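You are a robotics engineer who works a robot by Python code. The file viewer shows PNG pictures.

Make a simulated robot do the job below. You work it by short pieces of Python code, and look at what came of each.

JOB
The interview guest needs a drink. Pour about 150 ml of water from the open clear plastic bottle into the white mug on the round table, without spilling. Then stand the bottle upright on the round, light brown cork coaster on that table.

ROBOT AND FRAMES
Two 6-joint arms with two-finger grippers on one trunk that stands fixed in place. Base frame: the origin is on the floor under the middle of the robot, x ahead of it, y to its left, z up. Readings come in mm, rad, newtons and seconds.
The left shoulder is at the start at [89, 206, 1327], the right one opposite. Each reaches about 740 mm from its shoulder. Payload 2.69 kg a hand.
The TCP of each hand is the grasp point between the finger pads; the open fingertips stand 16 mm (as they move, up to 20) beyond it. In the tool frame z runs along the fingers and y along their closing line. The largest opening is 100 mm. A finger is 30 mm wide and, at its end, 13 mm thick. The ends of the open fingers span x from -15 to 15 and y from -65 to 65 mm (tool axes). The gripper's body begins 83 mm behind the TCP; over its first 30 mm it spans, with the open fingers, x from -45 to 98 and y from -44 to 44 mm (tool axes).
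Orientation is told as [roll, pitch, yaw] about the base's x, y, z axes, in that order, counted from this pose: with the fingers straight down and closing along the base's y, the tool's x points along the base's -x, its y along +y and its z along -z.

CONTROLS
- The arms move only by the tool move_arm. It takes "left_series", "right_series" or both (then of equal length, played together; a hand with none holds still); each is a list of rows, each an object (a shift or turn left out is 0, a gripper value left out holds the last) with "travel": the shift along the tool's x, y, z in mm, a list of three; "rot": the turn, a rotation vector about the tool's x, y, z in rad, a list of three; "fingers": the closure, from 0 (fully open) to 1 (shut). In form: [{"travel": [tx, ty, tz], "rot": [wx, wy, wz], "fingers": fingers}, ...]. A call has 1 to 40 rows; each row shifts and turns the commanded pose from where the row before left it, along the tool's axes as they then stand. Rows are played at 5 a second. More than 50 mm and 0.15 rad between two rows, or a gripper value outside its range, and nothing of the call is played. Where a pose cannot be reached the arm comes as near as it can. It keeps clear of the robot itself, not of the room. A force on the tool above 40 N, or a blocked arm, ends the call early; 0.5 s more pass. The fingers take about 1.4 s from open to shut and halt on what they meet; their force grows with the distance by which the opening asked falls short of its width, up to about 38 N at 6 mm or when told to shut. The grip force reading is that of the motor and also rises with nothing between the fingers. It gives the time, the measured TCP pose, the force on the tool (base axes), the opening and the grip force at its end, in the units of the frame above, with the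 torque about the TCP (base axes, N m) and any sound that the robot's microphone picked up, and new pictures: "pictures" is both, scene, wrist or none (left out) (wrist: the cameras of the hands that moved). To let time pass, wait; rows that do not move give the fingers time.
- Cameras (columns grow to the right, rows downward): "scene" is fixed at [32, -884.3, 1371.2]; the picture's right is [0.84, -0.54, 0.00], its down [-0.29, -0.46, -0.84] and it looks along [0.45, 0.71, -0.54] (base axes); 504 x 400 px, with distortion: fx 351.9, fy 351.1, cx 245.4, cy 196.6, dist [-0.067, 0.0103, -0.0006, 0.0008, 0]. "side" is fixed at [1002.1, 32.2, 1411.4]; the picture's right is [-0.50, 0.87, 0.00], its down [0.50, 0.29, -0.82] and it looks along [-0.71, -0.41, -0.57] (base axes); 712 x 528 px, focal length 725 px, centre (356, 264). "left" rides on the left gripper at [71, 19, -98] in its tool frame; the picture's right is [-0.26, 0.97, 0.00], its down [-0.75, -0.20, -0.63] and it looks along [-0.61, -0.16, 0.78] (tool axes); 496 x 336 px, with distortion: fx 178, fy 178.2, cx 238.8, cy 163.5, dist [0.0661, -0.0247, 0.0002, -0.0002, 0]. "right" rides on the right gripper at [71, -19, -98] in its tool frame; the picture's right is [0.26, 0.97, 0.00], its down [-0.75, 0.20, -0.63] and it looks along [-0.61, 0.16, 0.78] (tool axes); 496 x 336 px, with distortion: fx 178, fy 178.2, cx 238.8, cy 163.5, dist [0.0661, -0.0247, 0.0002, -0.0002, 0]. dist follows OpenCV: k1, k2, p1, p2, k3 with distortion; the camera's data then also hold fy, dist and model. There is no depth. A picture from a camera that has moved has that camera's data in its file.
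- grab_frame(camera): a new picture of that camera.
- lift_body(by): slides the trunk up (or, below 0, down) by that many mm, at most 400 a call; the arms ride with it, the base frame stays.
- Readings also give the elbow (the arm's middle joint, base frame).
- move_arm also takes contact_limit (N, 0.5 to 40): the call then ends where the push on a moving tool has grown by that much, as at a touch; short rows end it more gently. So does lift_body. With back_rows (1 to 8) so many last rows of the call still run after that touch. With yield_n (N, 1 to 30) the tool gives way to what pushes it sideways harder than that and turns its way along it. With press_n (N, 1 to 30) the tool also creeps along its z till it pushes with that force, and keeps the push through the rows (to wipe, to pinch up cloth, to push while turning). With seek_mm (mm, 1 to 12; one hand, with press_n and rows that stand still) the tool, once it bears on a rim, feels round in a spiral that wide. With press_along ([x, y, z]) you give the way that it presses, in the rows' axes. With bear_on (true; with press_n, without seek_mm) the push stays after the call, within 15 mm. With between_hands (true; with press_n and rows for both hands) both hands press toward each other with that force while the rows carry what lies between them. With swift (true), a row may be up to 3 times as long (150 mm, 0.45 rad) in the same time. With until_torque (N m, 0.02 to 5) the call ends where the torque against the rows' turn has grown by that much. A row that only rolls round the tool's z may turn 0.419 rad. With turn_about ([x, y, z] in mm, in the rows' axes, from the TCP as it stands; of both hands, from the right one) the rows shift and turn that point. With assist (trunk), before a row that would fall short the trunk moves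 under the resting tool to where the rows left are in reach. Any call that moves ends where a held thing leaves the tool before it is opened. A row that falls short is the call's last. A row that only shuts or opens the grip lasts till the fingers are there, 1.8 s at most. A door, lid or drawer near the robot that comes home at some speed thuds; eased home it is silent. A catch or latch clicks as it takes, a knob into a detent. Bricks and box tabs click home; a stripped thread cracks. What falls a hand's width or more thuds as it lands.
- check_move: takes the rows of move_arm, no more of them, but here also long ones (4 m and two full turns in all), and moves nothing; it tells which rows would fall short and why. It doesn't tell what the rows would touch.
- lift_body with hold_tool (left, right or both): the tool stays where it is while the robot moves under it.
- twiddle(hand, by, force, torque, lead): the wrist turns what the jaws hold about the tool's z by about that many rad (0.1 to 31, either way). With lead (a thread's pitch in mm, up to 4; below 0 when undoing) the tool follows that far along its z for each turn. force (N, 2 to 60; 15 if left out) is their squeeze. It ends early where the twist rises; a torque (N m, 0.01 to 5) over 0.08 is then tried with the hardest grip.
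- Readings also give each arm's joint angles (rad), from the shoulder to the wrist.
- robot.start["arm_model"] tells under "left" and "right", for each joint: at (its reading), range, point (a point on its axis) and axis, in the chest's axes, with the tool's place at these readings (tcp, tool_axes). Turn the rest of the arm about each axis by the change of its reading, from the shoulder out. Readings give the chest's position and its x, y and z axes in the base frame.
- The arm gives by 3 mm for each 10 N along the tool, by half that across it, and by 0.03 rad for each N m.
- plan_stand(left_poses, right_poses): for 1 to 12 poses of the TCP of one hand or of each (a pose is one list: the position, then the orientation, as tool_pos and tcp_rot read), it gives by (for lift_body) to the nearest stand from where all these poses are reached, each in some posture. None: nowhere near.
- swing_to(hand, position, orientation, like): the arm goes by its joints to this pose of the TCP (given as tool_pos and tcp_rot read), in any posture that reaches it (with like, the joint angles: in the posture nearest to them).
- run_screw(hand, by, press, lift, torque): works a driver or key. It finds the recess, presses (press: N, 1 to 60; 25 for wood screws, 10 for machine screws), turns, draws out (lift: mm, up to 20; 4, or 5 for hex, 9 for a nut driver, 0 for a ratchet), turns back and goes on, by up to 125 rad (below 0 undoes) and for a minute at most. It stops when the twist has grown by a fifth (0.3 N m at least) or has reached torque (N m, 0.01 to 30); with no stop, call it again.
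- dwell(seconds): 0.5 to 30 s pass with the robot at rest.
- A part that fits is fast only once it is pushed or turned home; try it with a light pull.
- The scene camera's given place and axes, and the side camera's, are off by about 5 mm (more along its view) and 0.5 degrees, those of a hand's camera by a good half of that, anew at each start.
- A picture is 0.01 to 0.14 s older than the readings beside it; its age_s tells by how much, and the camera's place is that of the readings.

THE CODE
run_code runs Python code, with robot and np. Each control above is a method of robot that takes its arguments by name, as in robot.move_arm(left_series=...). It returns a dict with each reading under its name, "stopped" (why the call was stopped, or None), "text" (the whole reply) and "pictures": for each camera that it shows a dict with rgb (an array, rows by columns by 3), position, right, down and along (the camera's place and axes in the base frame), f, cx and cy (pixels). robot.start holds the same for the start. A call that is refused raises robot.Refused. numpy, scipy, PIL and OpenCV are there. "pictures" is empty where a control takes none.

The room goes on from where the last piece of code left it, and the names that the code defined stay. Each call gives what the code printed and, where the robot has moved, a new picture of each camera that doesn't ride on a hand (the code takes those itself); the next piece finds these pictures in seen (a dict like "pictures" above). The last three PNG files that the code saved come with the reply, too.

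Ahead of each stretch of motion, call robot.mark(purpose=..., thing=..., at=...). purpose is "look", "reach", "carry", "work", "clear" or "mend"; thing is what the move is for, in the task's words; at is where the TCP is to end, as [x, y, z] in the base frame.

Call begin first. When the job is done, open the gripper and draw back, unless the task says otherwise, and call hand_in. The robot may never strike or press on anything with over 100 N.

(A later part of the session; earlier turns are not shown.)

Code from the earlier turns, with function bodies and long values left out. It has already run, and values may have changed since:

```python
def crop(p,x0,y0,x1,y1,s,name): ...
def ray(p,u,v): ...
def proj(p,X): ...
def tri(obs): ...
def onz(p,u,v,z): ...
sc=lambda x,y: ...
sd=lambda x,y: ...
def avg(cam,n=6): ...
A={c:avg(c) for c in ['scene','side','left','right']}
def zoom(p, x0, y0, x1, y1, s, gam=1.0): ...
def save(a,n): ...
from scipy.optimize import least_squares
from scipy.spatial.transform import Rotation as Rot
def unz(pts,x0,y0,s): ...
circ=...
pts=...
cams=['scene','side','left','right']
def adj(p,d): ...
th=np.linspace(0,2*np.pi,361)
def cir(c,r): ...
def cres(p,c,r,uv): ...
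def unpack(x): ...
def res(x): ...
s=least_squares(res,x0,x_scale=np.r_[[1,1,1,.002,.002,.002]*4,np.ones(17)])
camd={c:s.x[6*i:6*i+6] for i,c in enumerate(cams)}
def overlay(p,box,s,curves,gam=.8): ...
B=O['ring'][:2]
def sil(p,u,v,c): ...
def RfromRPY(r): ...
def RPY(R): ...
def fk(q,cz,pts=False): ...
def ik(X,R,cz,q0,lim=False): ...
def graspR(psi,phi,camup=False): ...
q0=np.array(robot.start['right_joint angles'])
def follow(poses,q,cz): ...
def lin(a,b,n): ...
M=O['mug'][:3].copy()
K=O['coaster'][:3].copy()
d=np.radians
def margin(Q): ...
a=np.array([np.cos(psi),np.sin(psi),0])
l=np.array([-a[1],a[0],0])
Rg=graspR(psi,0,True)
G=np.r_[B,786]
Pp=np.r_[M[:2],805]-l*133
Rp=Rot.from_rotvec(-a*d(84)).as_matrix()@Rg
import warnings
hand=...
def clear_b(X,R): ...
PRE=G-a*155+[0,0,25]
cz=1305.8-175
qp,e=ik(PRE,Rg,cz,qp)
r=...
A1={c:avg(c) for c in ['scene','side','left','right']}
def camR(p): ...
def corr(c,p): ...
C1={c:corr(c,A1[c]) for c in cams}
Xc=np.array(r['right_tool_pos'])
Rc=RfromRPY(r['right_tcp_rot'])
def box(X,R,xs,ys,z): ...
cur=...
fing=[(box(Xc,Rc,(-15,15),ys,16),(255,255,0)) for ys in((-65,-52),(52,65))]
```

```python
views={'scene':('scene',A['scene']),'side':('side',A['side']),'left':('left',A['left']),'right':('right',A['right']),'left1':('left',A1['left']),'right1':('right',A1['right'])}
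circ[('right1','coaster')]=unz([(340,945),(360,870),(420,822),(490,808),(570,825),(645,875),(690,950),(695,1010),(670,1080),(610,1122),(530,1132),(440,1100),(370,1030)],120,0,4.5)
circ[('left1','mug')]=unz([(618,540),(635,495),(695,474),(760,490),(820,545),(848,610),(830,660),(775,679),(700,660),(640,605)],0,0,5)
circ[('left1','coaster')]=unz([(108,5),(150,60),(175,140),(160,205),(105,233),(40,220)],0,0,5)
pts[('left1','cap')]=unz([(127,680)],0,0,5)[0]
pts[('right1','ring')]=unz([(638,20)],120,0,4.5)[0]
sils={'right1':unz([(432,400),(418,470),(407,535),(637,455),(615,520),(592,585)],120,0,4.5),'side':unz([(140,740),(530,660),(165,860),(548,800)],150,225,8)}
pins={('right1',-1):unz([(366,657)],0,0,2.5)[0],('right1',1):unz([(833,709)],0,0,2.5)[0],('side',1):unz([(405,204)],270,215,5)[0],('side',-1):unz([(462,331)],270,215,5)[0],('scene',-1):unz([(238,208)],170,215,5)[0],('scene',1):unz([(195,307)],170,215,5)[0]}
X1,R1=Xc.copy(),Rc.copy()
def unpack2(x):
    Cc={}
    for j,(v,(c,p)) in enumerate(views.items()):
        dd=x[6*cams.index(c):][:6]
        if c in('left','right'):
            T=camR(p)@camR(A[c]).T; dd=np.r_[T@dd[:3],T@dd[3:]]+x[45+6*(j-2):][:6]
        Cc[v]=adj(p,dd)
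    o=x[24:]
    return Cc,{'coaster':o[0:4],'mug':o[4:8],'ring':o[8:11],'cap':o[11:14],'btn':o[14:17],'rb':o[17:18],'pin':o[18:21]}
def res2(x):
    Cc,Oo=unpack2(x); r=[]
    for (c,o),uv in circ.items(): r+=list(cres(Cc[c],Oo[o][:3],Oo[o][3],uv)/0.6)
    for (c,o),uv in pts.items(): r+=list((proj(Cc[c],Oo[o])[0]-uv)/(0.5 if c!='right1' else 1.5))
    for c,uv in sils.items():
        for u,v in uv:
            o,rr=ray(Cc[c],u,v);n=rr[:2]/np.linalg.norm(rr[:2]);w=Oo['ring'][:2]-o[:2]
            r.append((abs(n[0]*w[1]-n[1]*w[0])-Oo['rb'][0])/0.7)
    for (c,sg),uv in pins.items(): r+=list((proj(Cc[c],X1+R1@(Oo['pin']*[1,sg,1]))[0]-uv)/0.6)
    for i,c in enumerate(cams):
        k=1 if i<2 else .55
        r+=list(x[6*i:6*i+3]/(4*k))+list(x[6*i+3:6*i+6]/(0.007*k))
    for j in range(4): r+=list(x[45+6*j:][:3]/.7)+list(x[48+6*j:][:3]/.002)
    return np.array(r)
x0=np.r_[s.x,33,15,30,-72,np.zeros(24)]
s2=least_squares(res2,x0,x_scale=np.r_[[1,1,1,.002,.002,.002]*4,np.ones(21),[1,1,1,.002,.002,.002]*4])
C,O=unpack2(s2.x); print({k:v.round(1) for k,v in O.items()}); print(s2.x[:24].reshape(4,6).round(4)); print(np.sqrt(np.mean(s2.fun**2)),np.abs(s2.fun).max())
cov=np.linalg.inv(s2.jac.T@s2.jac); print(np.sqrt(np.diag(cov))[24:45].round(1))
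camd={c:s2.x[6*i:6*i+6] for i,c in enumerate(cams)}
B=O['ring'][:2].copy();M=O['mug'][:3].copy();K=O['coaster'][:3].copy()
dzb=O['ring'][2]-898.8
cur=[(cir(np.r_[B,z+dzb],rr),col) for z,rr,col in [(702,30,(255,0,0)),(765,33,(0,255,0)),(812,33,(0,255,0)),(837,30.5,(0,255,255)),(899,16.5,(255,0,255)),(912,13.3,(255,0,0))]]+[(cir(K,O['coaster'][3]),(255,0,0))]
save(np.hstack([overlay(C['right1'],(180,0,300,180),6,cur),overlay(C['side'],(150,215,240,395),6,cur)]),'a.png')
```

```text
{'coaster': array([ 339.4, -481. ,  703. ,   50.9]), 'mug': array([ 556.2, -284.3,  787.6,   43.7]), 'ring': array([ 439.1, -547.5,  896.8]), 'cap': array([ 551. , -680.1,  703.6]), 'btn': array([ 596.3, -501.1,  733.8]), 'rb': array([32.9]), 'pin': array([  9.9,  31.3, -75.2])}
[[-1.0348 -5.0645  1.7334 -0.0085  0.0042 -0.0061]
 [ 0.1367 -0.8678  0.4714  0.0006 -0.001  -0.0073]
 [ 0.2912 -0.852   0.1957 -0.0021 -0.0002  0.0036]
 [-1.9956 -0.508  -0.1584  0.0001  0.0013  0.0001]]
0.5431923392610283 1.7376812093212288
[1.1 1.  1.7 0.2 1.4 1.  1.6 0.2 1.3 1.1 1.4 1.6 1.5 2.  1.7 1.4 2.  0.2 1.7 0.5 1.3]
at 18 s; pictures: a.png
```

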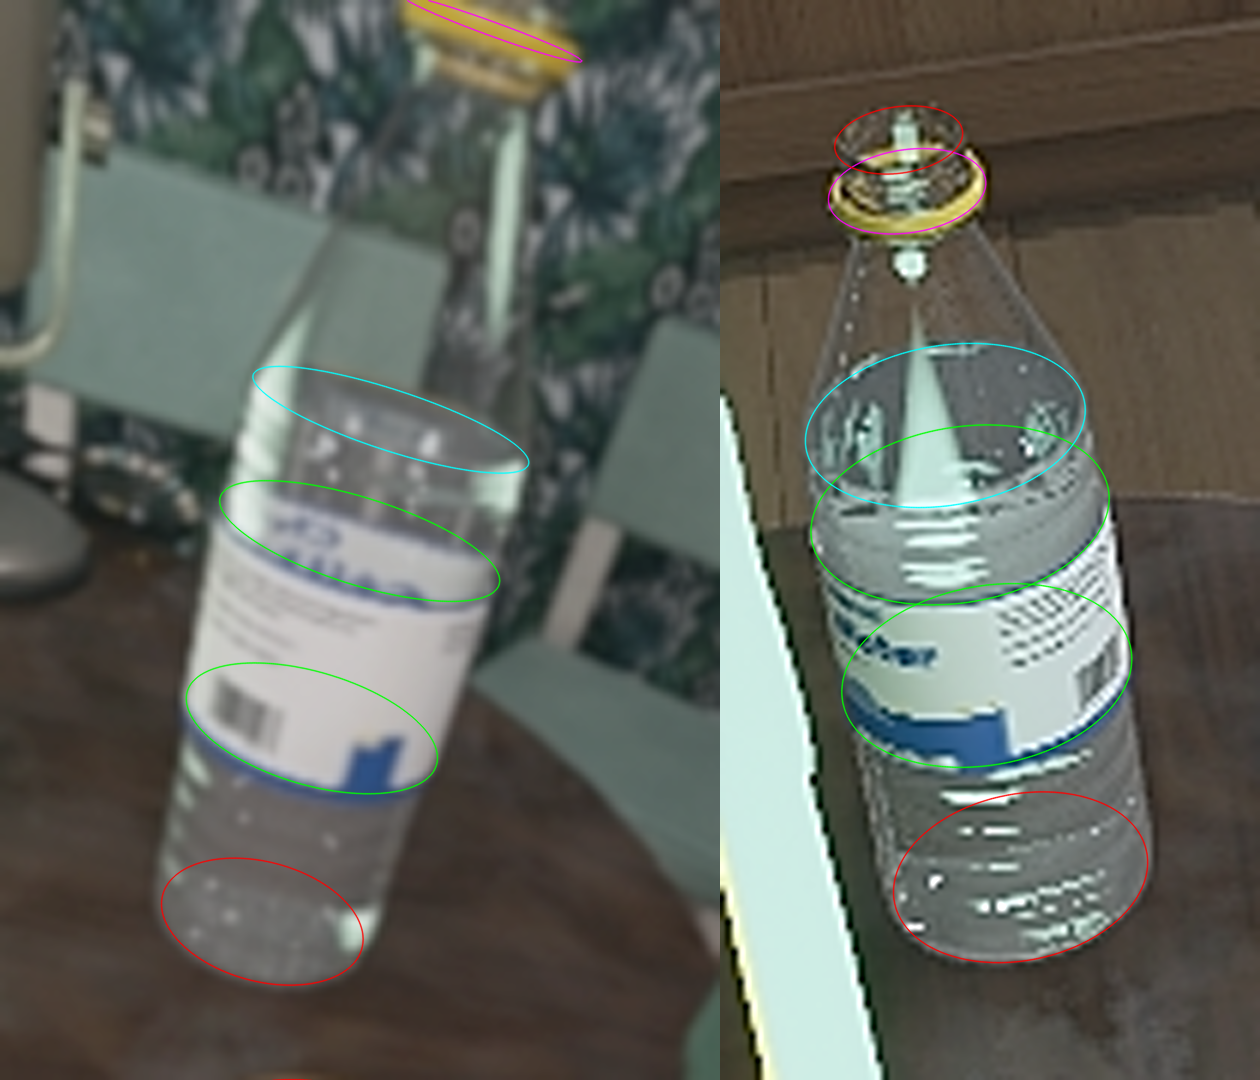

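```python
def totool(p,u,v,x):
    o,rr=ray(p,u,v);o=R1.T@(o-X1);rr=R1.T@rr;return (o+rr*(x-o[0])/rr[0]).round(1)
for nm,(u,v) in dict(padL_far=(418,315),padL_near=(418,388),tipL=(405,280),padR_far=(772,395),padR_near=(778,470)).items():
    print(nm,[totool(C['right1'],*unz([(u,v)],0,0,2.5)[0],x) for x in(9,12)])
save(zoom(A1['right'],110,95,350,225,5.5,.7),'a.png')
# bottle model (inner), z from its base
TZ=698.;H=211.
pz=np.array([1,6,12,120,137,143,166,189,211.]);pr=np.array([27,31,32,32,30.6,28.7,21.6,12.3,11.5])
zs=np.arange(1.25,H,.5);rs=np.interp(zs,pz,pr)
def vol_up(h): return (np.pi*rs**2*.5)[zs<h].sum()/1e3
def vol_tilt(t,head=0):
    # below the level of the low lip + head
    lev=H*np.cos(t)-pr[-1]*np.sin(t)+head
    y=np.clip((lev-zs*np.cos(t))/np.sin(t)/rs,-1,1)
    return (rs**2*(np.arcsin(y)+np.pi/2+y*np.sqrt(1-y*y))*.5).sum()/1e3
V0=vol_up(136);print('V0',V0,'full',vol_up(300))
for t in range(56,92,2): print(t,round(V0-vol_tilt(d(t))),round(V0-vol_tilt(d(t),3)))
print('level after',[(h,round(V0-vol_up(h))) for h in range(80,100,3)])
```

```text
padL_far [array([  9. , -49.5,   4. ]), array([ 12. , -48.1,  -0.9])]
padL_near [array([  9. , -41.2, -24. ]), array([ 12. , -40.1, -27.5])]
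tipL [array([  9. , -57.7,  20.3]), array([ 12. , -55.9,  14.6])]
padR_far [array([ 9. , 49.5,  4.7]), array([12. , 46.2, -0.3])]
padR_near [array([  9. ,  40.4, -27. ]), array([ 12. ,  37.5, -30.4])]
V0 428.7526859731456 full 525.3574296826014
56 -87 -91
58 -86 -90
60 -83 -88
62 -80 -86
64 -75 -83
66 -69 -78
68 -61 -72
70 -51 -64
72 -38 -54
74 -22 -40
76 -1 -22
78 28 2
80 66 36
82 109 77
84 155 122
86 202 169
88 248 216
90 293 262
level after [(80, 178), (83, 168), (86, 159), (89, 149), (92, 139), (95, 130), (98, 120)]
at 18 s; pictures: a.png
```

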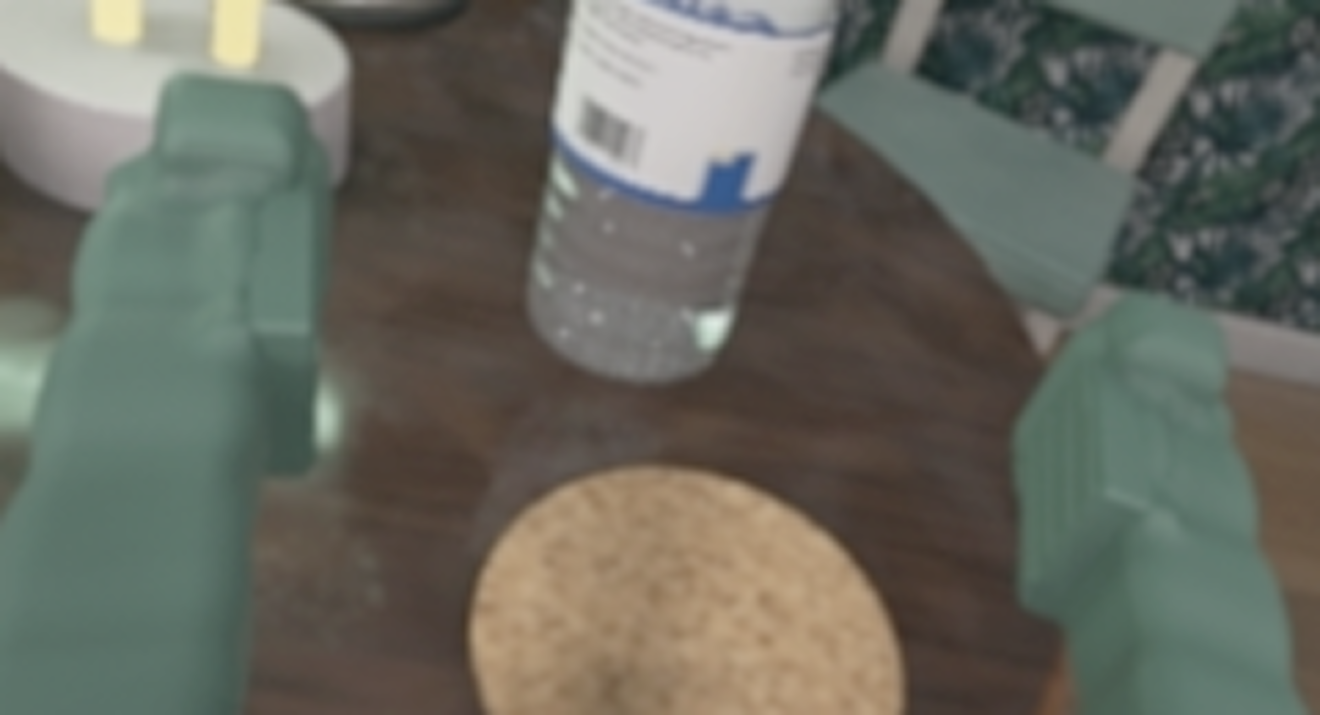

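```python
cmd=[PRE.copy(),Rg.copy()]
def mkrows(poses,fing=None):
    X,R=cmd;rows=[]
    for i,(Y,S) in enumerate(poses):
        row={'travel':[float(v) for v in R.T@(Y-X)],'rot':[float(v) for v in Rot.from_matrix(R.T@S).as_rotvec()]}
        if fing is not None: row['fingers']=float(fing[i] if hasattr(fing,'__len__') else fing)
        rows.append(row);X,R=Y,S
    return rows
def state(r):
    X=np.array(r['right_tool_pos']);R=RfromRPY(r['right_tcp_rot']);return X,R
def go(poses,fing=None,quiet=False,**kw):
    r=robot.move_arm(right_series=mkrows(poses,fing),**kw)
    X,R=state(r)
    if r['stopped']: cmd[:]=[X,R]
    else: cmd[:]=[poses[-1][0].copy(),poses[-1][1].copy()]
    if not quiet: print('t',r['time'],'stop',r['stopped'],'pos',X,'err',(X-poses[-1][0]).round(1),np.degrees(Rot.from_matrix(R@poses[-1][1].T).as_rotvec()).round(2),'F',r['right_wrist_force'],r.get('right_mean force'),'T',r['right_wrist_torque'],'gap',r['right_finger_gap'],r['right_finger_force'],'q',r['right_joint angles'])
    return r
ss=lambda t:(lambda u:u*u*(3-2*u))(np.clip(t,0,1))
G=np.r_[B,784.]+a*5
poses=[]
for t in np.linspace(0,1,10)[1:]:
    X=PRE+(G-PRE)*ss(t);w=ss(t*1.4)
    X+= (l*((G-PRE)@l)+np.array([0,0,G[2]-PRE[2]]))*(w-ss(t))
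    poses.append((X,Rg))
print(robot.check_move(right_series=mkrows(poses))['text'])
robot.mark(purpose='reach',thing='open clear plastic bottle',at=[float(v) for v in G])
r=go(poses,fing=np.linspace(0,.1,9))
A2={c:corr(c,avg(c,4)) for c in ['scene','side','right']}
cur=[(cir(np.r_[B,z+dzb],rr),col) for z,rr,col in [(702,30,(255,0,0)),(765,33,(0,255,0)),(812,33,(0,255,0))]]
save(overlay(A2['right'],(60,0,420,300),3,cur),'a.png')
save(zoom(A2['side'],130,215,330,395,5,.8),'b.png')
```

```text
every row is in reach
t 20.5 stop None pos [ 442.7 -552.   785.6] err [ 0.  -0.9  1.6] [-0.04 -0.01 -0.  ] F [-0.1, 0.6, -0.4] None T [0.03, -0.01, 0.01] gap 89.4 0.1 q [-0.037, 0.541, 0.0, 1.014, -1.719, -0.67, -0.675]
at 21 s; pictures: scene, side, a.png, b.png
```

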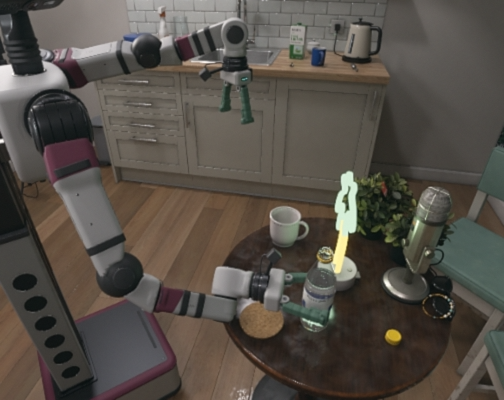

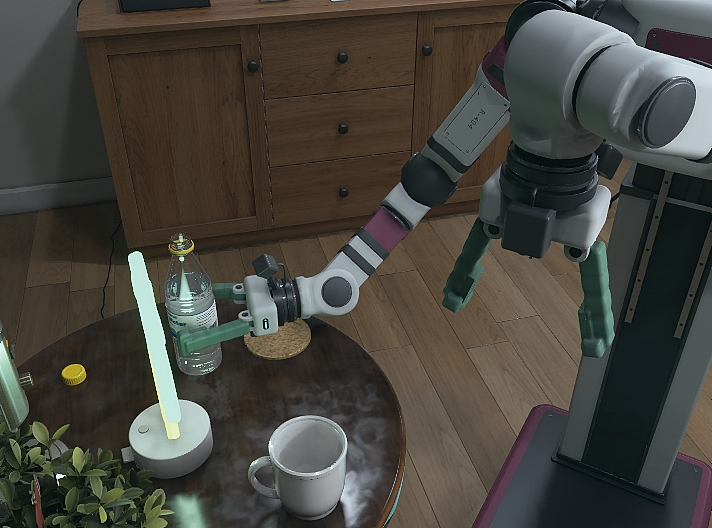

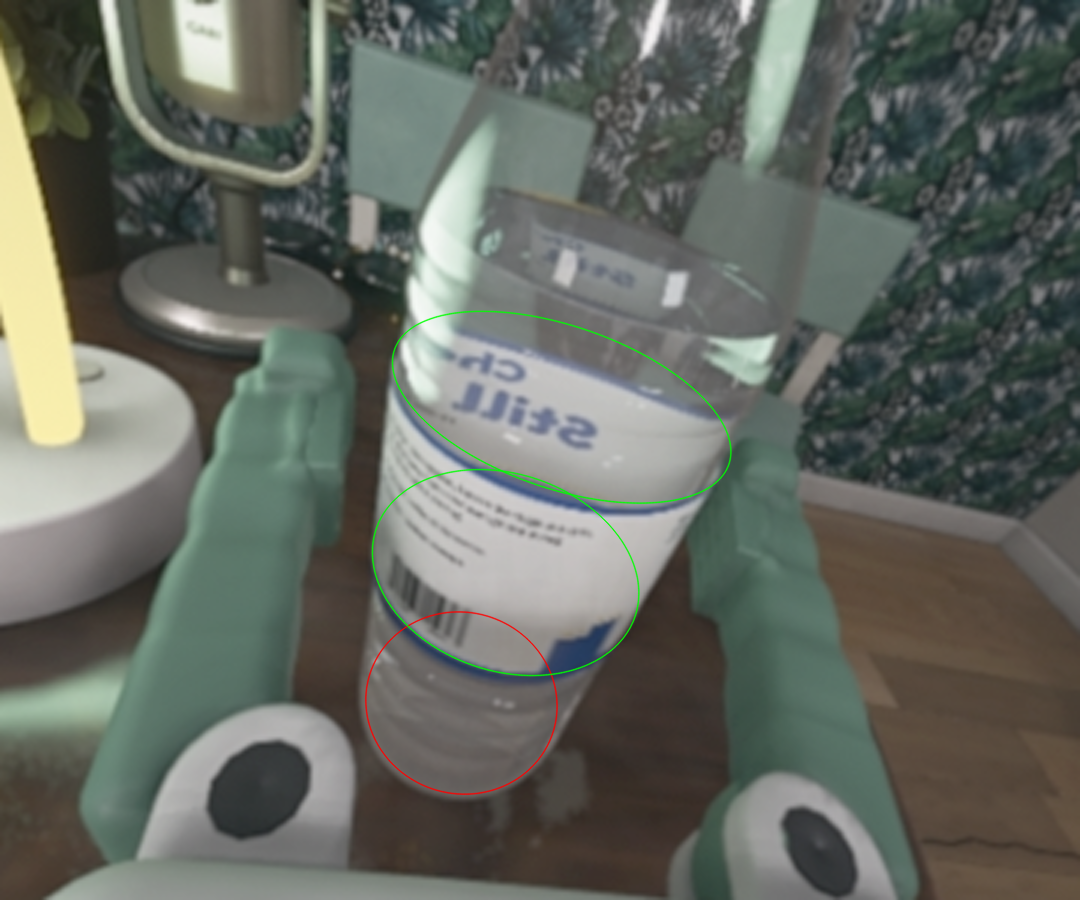

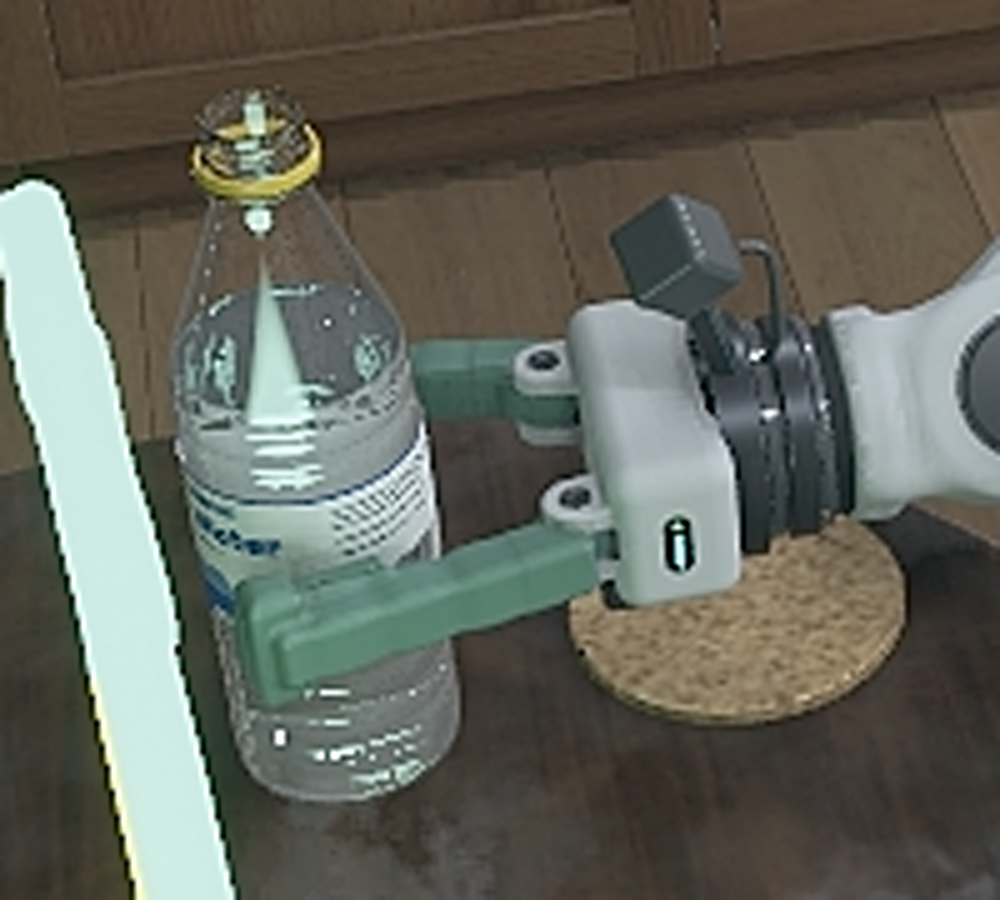

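```python
robot.mark(purpose='reach',thing='open clear plastic bottle',at=[float(v) for v in G])
r=go([tuple(cmd)]*4,fing=[.2,.29,.34,.372])
A3={c:corr(c,avg(c,4)) for c in ['side','right']}
Xg,Rg_m=state(r)
save(overlay(A3['right'],(60,0,420,300),3,cur),'a.png')
save(zoom(A3['side'],130,215,330,395,5,.8),'b.png')
```

```text
t 23.0 stop None pos [ 442.7 -551.7  785.4] err [ 0.  -0.6  1.4] [-0.09  0.13 -0.  ] F [1.0, 0.9, -0.6] [0.27, 0.21, 0.01] T [0.0, 0.04, -0.01] gap 63.4 2.1 q [-0.037, 0.539, 0.0, 1.014, -1.716, -0.668, -0.679]
at 23 s; pictures: scene, side, a.png, b.png
```

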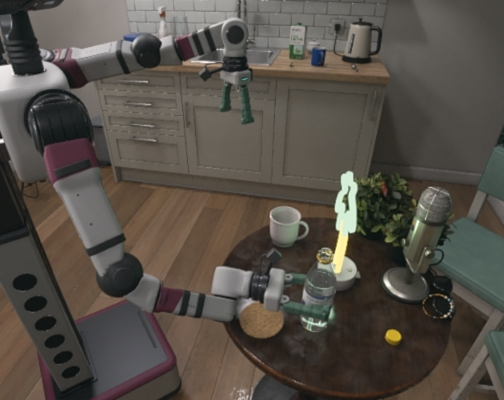

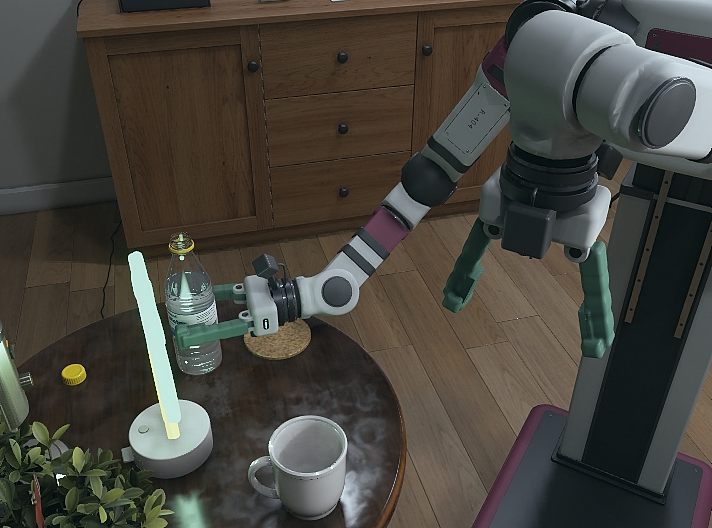

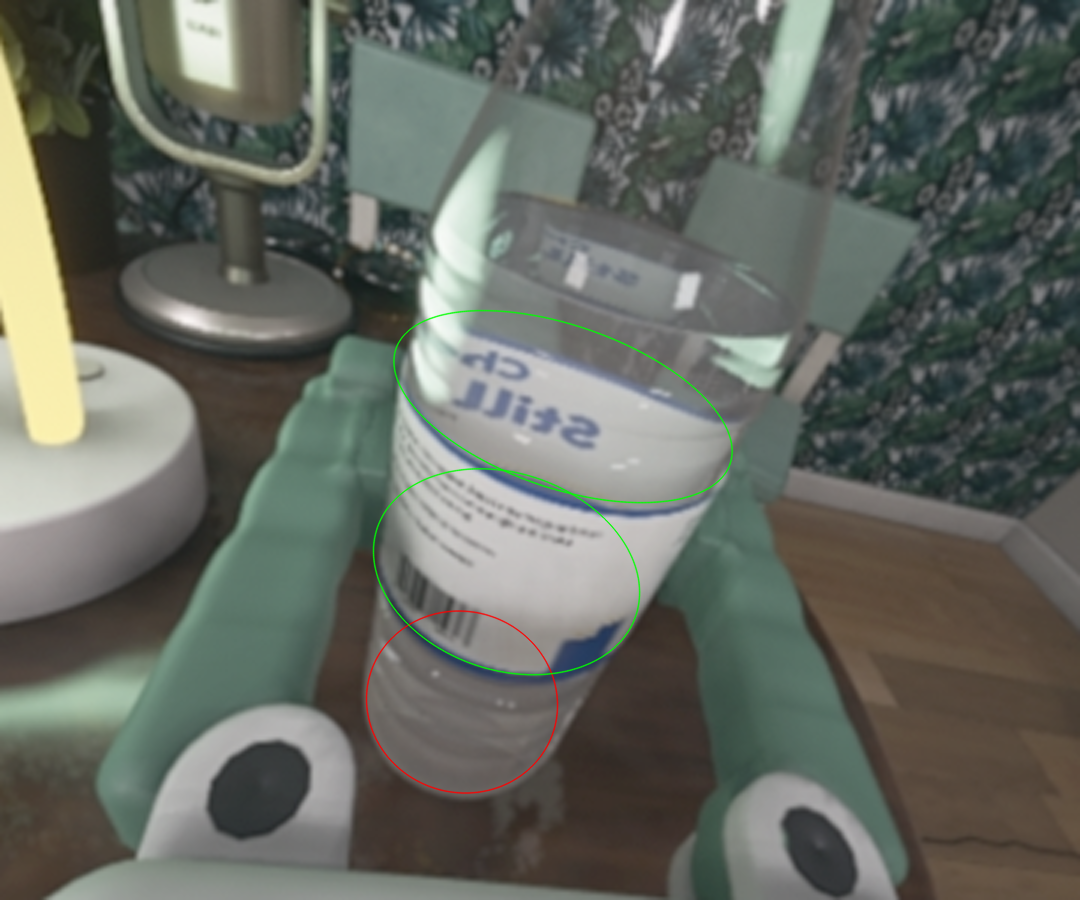

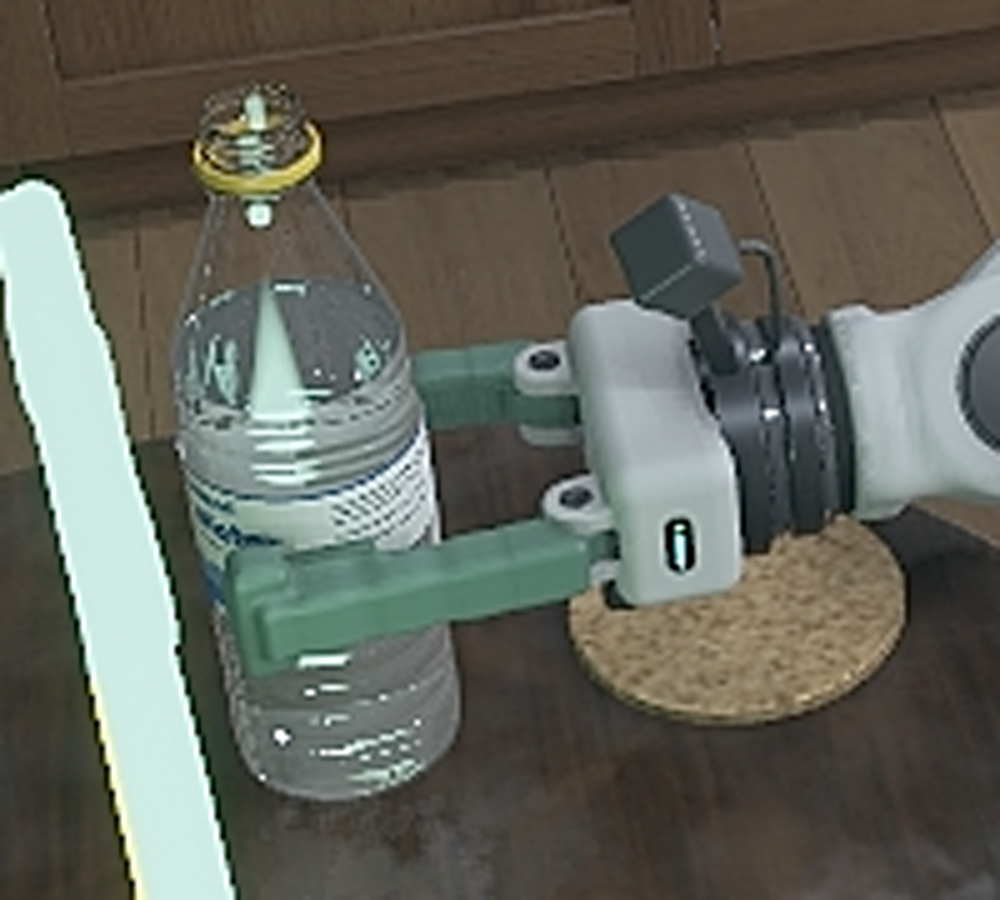

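```python
r=go([tuple(cmd)]*2,fing=[.406,.406])
A3={c:corr(c,avg(c,6)) for c in ['side','right']}
Xg,Rg_m=state(r)
save(overlay(A3['right'],(60,0,420,300),3,cur),'a.png')
```

```text
t 24.2 stop None pos [ 443.  -551.6  785.3] err [ 0.3 -0.5  1.3] [-0.13  0.17 -0.17] F [-0.4, 0.7, 0.4] [0.1, 0.58, 0.24] T [-0.02, 0.04, -0.01] gap 61.6 9.5 q [-0.037, 0.539, 0.0, 1.012, -1.716, -0.668, -0.682]
at 24 s; pictures: scene, side, a.png
```

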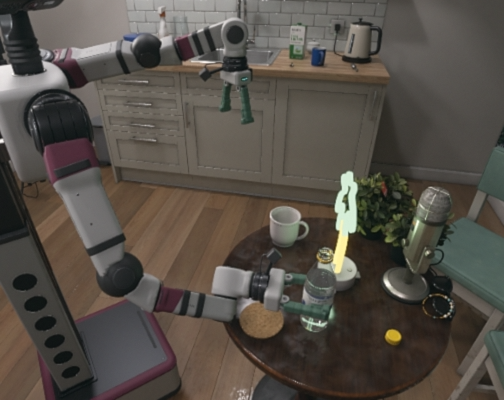

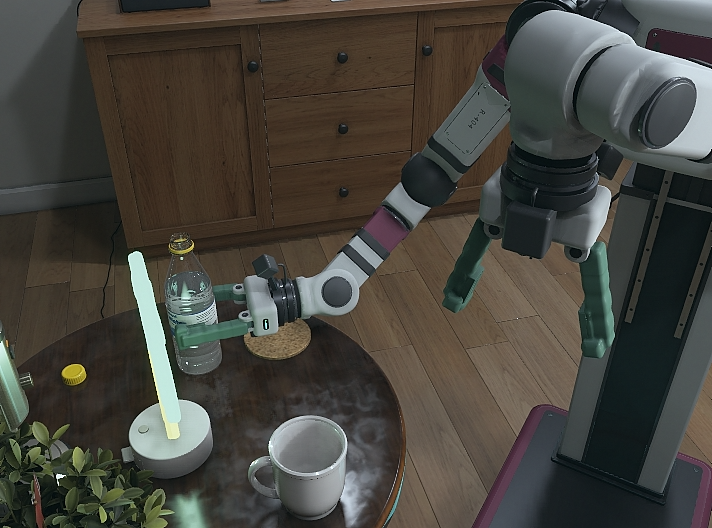

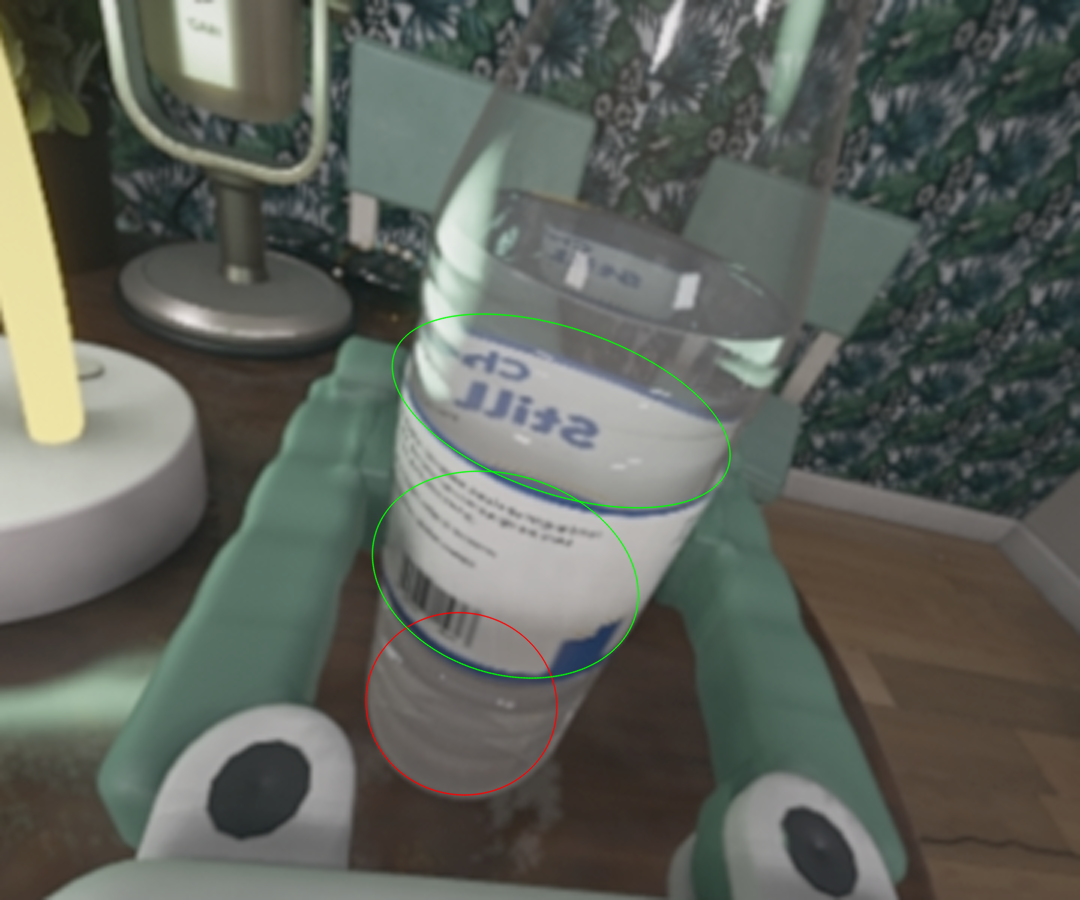

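```python
mouth_t=np.array([TZ+H-Xg[2],0,-5.5]);lip_t=mouth_t+[0,-13,0]
def Rt(t): return Rot.from_rotvec(-a*d(t)).as_matrix()@Rg
def pourpose(t):
    R=Rt(t);lip=np.r_[M[:2],M[2]+np.interp(t,[60,68,76,80,84,88],[64,48,35,30,27,25])]-l*np.interp(t,[60,72],[10,4])
    return lip-R@lip_t,R
oz=np.array([0,5,12,120,137,143,166,189,194,195,202,203,211.]);orr=np.array([28,32,33,33,31.3,29.5,22.3,13.5,13.5,16.5,16.5,13.5,13.5])
zz=np.arange(0,211.1,2);ang=np.linspace(0,2*np.pi,36,endpoint=False)
bot=np.array([[z-(Xg[2]-TZ),np.interp(z,oz,orr)*np.cos(f),-5.5+np.interp(z,oz,orr)*np.sin(f)] for z in zz for f in ang])
hand2=np.array([[x,y,z] for x in(-15,15) for y in(-55,55) for z in(20,-30,-70)]+[[x,y,z] for x in(-45,30,98) for y in(-60,0,60) for z in(-83,-113)]+[[x,y,-205] for x in(-50,50) for y in(-50,50)])
lampP=np.array([[537,-521,921],[568,-484,985],[565,-488,800],[565,-488,860],[585,-464,800],[609,-436,817],[641,-398,837]])
def clr(X,R):
    out=[]
    for P in(X+bot@R.T,X+hand2@R.T):
        dm=np.hypot(np.maximum(np.linalg.norm(P[:,:2]-M[:2],axis=1)-43.7,0),np.maximum(P[:,2]-M[2],0)).min()
        dl=min(np.linalg.norm(P[:,None]-lampP,axis=2).min(),np.hypot(np.maximum(np.linalg.norm(P[:,:2]-[575,-476],axis=1)-55,0),np.maximum(P[:,2]-735,0)).min())
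        out+=[dm,dl,P[:,2].min()-TZ]
    return np.round(out)
N=22;T1=68;Xe=pourpose(T1)[0];carry=[]
for u in np.linspace(0,1,N+1)[1:]:
    t=T1*ss((u-.22)/.78);D=Xe-G
    X=G+a*(D@a)*ss((u-.08)/.6)+l*(D@l)*ss((u-.12)/.7)+np.array([0,0,1])*(34*ss(u/.3)+(D[2]-34)*ss((u-.5)/.5))
    carry.append((X,Rt(t)));print(round(t),X.round(),clr(X,Rt(t)),'lip-M',((X+Rt(t)@lip_t)-M).round())
for t in(72,76,80,84,87): print(t,pourpose(t)[0].round(),clr(*pourpose(t)))
print(robot.check_move(right_series=mkrows(carry+[pourpose(t) for t in(72,76,80,84,87)]))['text'])
```

```text
0 [ 443. -551.  786.] [211.  66.   1. 165.  53.  38.] lip-M [-108. -254.  122.]
0 [ 443. -551.  791.] [211.  66.   6. 165.  57.  43.] lip-M [-108. -254.  128.]
0 [ 441. -549.  799.] [210.  66.  13. 165.  63.  51.] lip-M [-110. -252.  135.]
0 [ 439. -543.  806.] [205.  65.  21. 162.  68.  58.] lip-M [-112. -246.  142.]
0 [ 438. -534.  813.] [197.  63.  28. 156.  72.  65.] lip-M [-113. -236.  149.]
1 [ 437. -521.  817.] [187.  61.  31. 148.  74.  68.] lip-M [-112. -222.  153.]
3 [ 437. -506.  818.] [175.  60.  31. 140.  72.  67.] lip-M [-109. -204.  153.]
6 [ 438. -489.  818.] [161.  60.  30. 132.  70.  65.] lip-M [-104. -183.  152.]
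10 [ 439. -472.  818.] [146.  62.  29. 122.  68.  62.] lip-M [ -97. -159.  150.]
15 [ 440. -454.  818.] [130.  65.  28. 106.  68.  59.] lip-M [ -89. -135.  147.]
20 [ 443. -437.  818.] [114.  69.  28.  91.  69.  56.] lip-M [ -79. -110.  142.]
26 [ 446. -421.  818.] [98. 72. 29. 78. 72. 53.] lip-M [-68. -87. 136.]
32 [ 450. -407.  817.] [83. 76. 29. 66. 74. 49.] lip-M [-56. -65. 128.]
37 [ 455. -395.  815.] [69. 77. 31. 56. 75. 45.] lip-M [-44. -47. 118.]
43 [ 461. -387.  813.] [56. 78. 32. 49. 75. 41.] lip-M [-32. -32. 107.]
49 [ 466. -382.  811.] [45. 77. 34. 45. 73. 38.] lip-M [-22. -22.  95.]
54 [ 470. -378.  809.] [35. 77. 36. 43. 72. 36.] lip-M [-14. -14.  83.]
59 [ 471. -377.  806.] [29. 77. 38. 39. 71. 34.] lip-M [-9. -9. 72.]
62 [ 471. -377.  804.] [25. 78. 40. 36. 70. 32.] lip-M [-7. -7. 62.]
65 [ 471. -377.  803.] [21. 78. 42. 35. 69. 31.] lip-M [-5. -5. 55.]
67 [ 471. -377.  802.] [19. 79. 43. 35. 69. 31.] lip-M [-5. -5. 50.]
68 [ 471. -377.  801.] [18. 79. 43. 35. 69. 31.] lip-M [-4. -4. 48.]
72 [ 471. -377.  803.] [15. 81. 50. 35. 69. 34.]
76 [ 470. -378.  805.] [14. 83. 56. 36. 70. 38.]
80 [ 470. -379.  809.] [13. 86. 65. 37. 71. 44.]
84 [ 469. -379.  815.] [14. 90. 76. 38. 73. 52.]
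87 [ 469. -379.  820.] [15. 93. 85. 38. 75. 59.]
every row is in reach
at 24 s; pictures: scene, side
```

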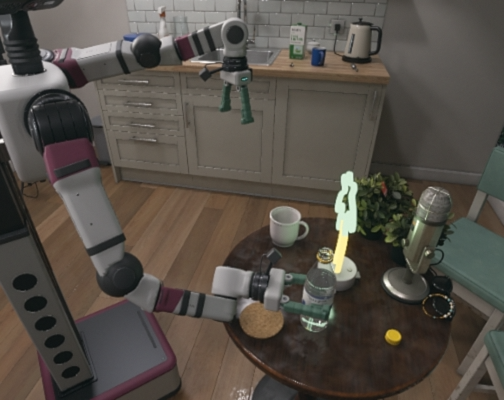

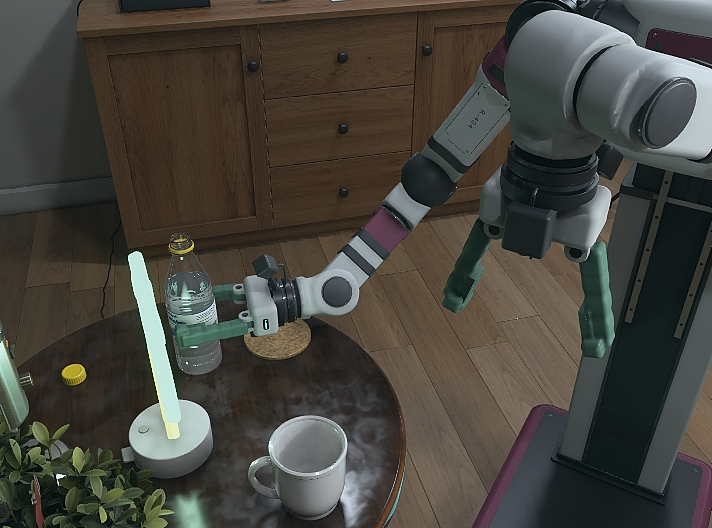

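```python
robot.mark(purpose='carry',thing='open clear plastic bottle',at=[float(v) for v in Xe])
r=go([tuple(cmd)]+carry,fing=.44)
r=robot.dwell(seconds=5);W0=r['right_mean force'];print(W0,r['right_wrist_torque'],r['right_finger_gap'],r['right_finger_force'],r['right_tool_pos'],r['right_tcp_rot'])
A4={c:corr(c,avg(c,4)) for c in cams}
def botcur(X,R):
    out=[]
    for z,rr,col in [(1,30,(255,0,0)),(65,33,(0,255,0)),(112,33,(0,255,0)),(198.8,16.5,(255,0,255)),(211,13.3,(255,0,0))]:
        out.append((X+np.stack([0*th+z-(Xg[2]-TZ),rr*np.cos(th),-5.5+rr*np.sin(th)],1)@R.T,col))
    return out
X,R=state(r)
save(overlay(A4['side'],(200,290,420,528),4.5,botcur(X,R)),'a.png')
save(np.hstack([overlay(A4['left'],(20,10,200,160),4,botcur(X,R)),overlay(A4['scene'],(220,180,370,330),4,botcur(X,R))]),'b.png')
save(zoom(A4['right'],0,0,496,336,2.5,.8),'c.png')
```

```text
t 30.2 stop None pos [ 471.5 -376.   801.3] err [ 0.2  1.  -0. ] [ 0.2  -0.21  0.06] F [-0.1, -1.0, -3.4] None T [0.0, -0.07, 0.06] gap 60.1 23.2 q [-0.017, 0.089, 0.0, 1.3, -1.772, -0.798, -2.346]
[0.03, -0.03, -4.23] [0.02, -0.08, 0.01] 60.1 23.1 [471.5, -376.0, 801.1] [1.571, 0.389, -2.355]
at 35 s; pictures: scene, side, a.png, b.png, c.png
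```

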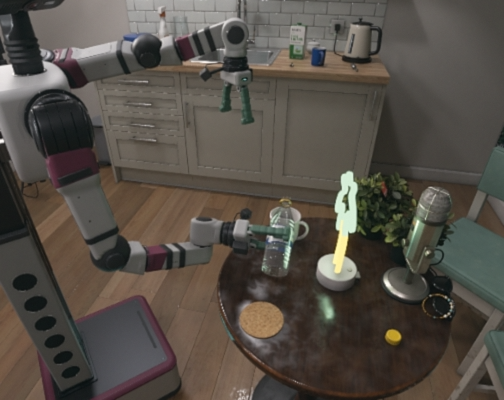

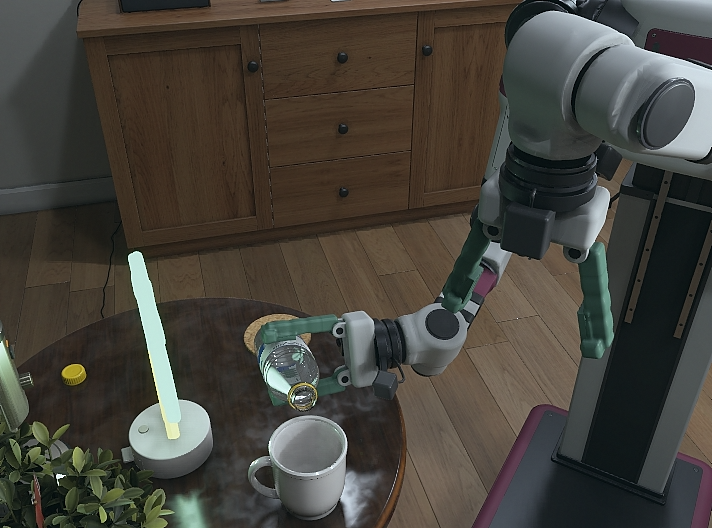

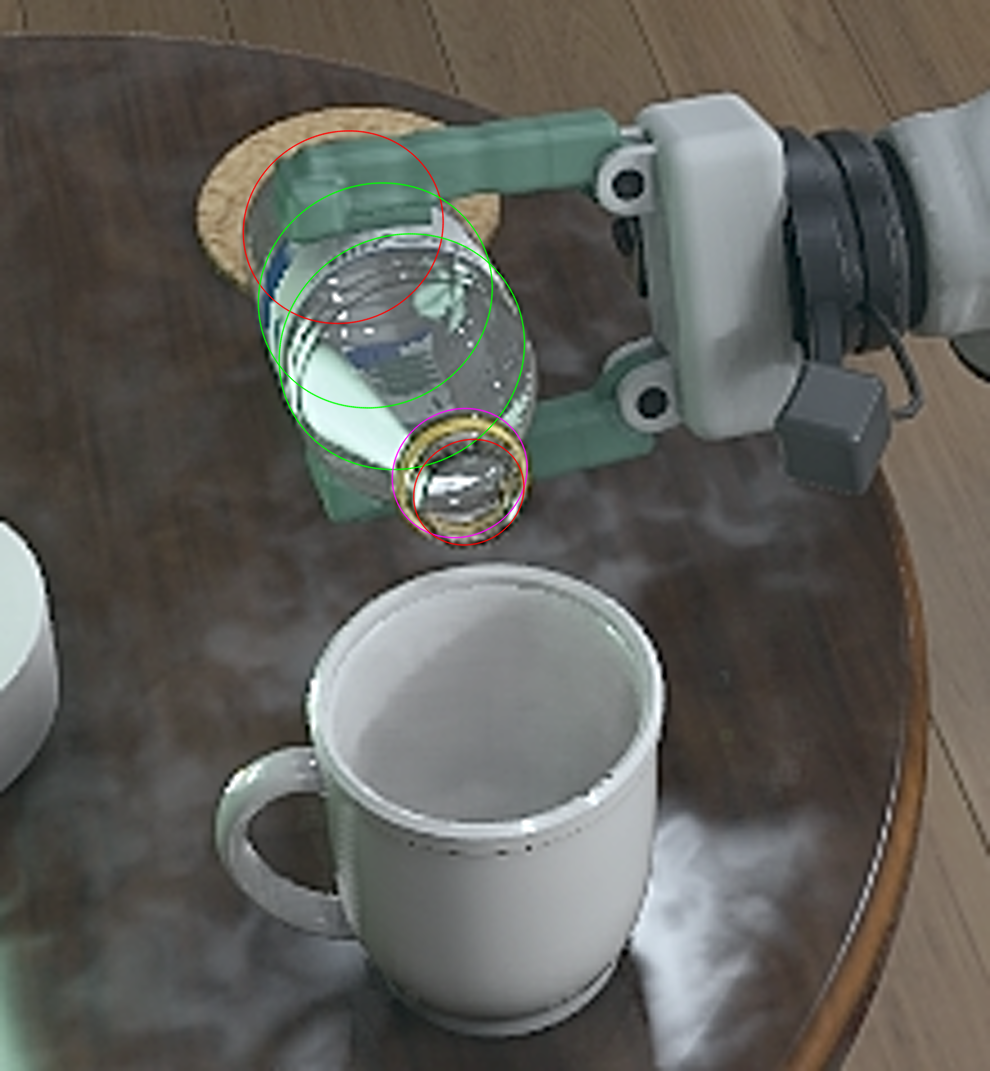

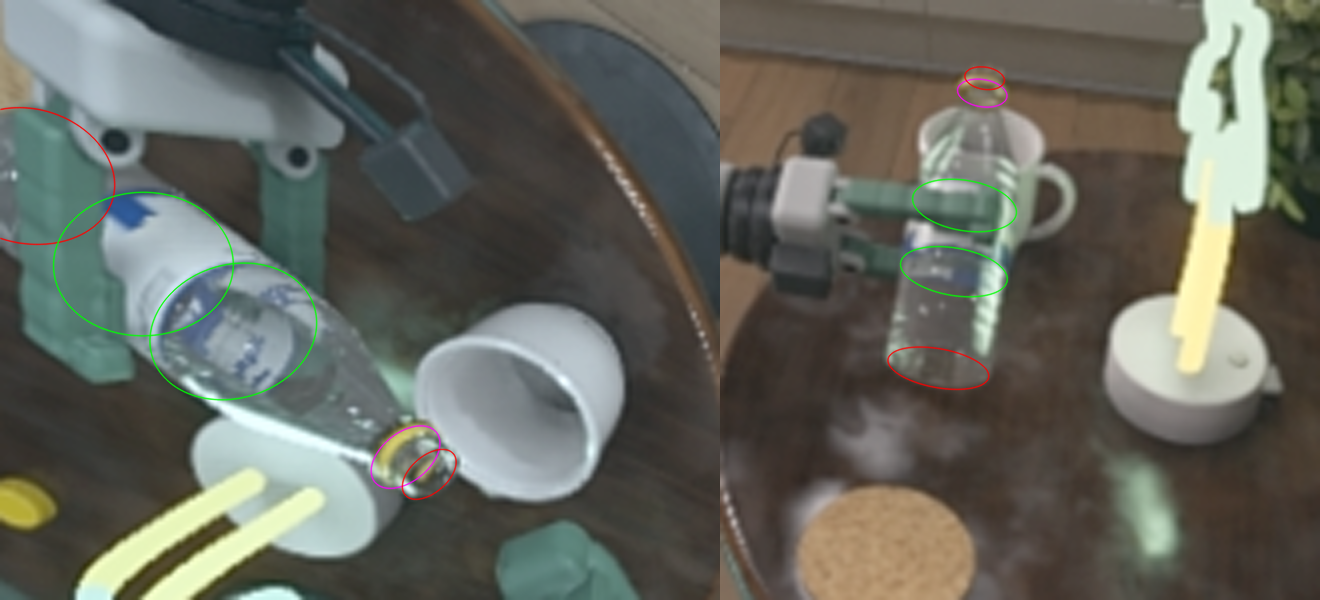

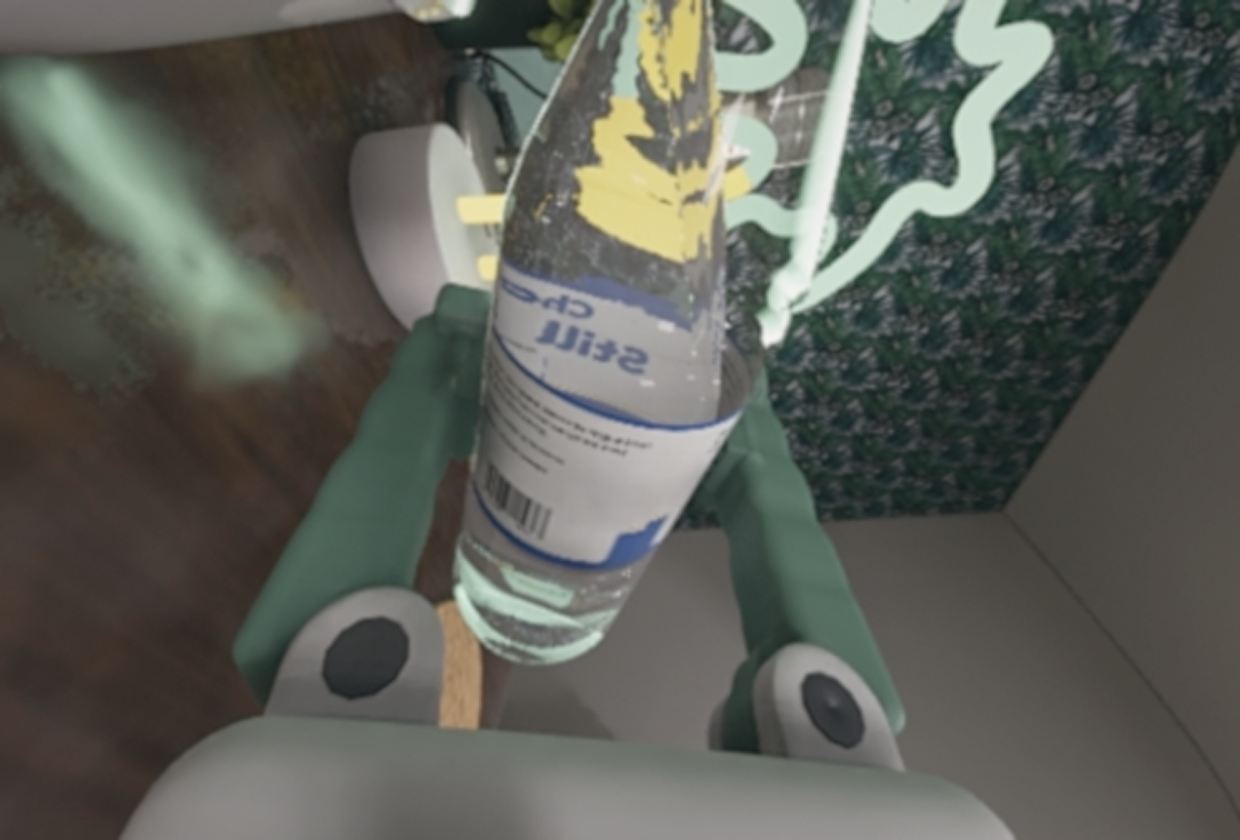

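```python
def tilt_of(r): 
    R=state(r)[1];return float(np.degrees(np.arccos(R[2,0])))
log=[];shots=[]
def rec(r,tag=''):
    mf=r.get('right_mean force');log.append((r['time'],tilt_of(r),mf))
    print(tag,r['time'],round(tilt_of(r),2),mf,'poured~',None if mf is None else round((mf[2]-W0[2])/9.81e-3),r['right_wrist_torque'],r['stopped'],[x for x in r['text'].split('\n') if 'sound' in x or 'hear' in x])
def shot():
    p={c:corr(c,robot.grab_frame(camera=c)['pictures'][c]) for c in('side','left')};shots.append(p);return p
def show(ps,name):
    save(np.vstack([np.hstack([zoom(p['side'],250,370,360,500,4,.9) for p in ps]),np.hstack([zoom(p['left'],85,65,195,150,4,.9) for p in ps])]),name)
robot.mark(purpose='work',thing='water into the white mug',at=[float(v) for v in pourpose(83)[0]])
r=go([pourpose(t) for t in(69,71,73,75,76.5,77.8,78.8,79.5,80)],quiet=True);rec(r);shot()
r=robot.dwell(seconds=1.5);rec(r);shot()
r=robot.dwell(seconds=1.5);rec(r);shot()
show(shots,'a.png')
```

```text
37.5 80.15 None poured~ None [0.01, -0.04, 0.0] None []
 39.7 80.03 [-0.38, -0.17, -3.94] poured~ 30 [0.01, -0.05, 0.0] None []
 41.8 80.03 [0.2, -0.14, -3.86] poured~ 38 [0.01, -0.03, -0.02] None []
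at 42 s; pictures: scene, side, a.png
```

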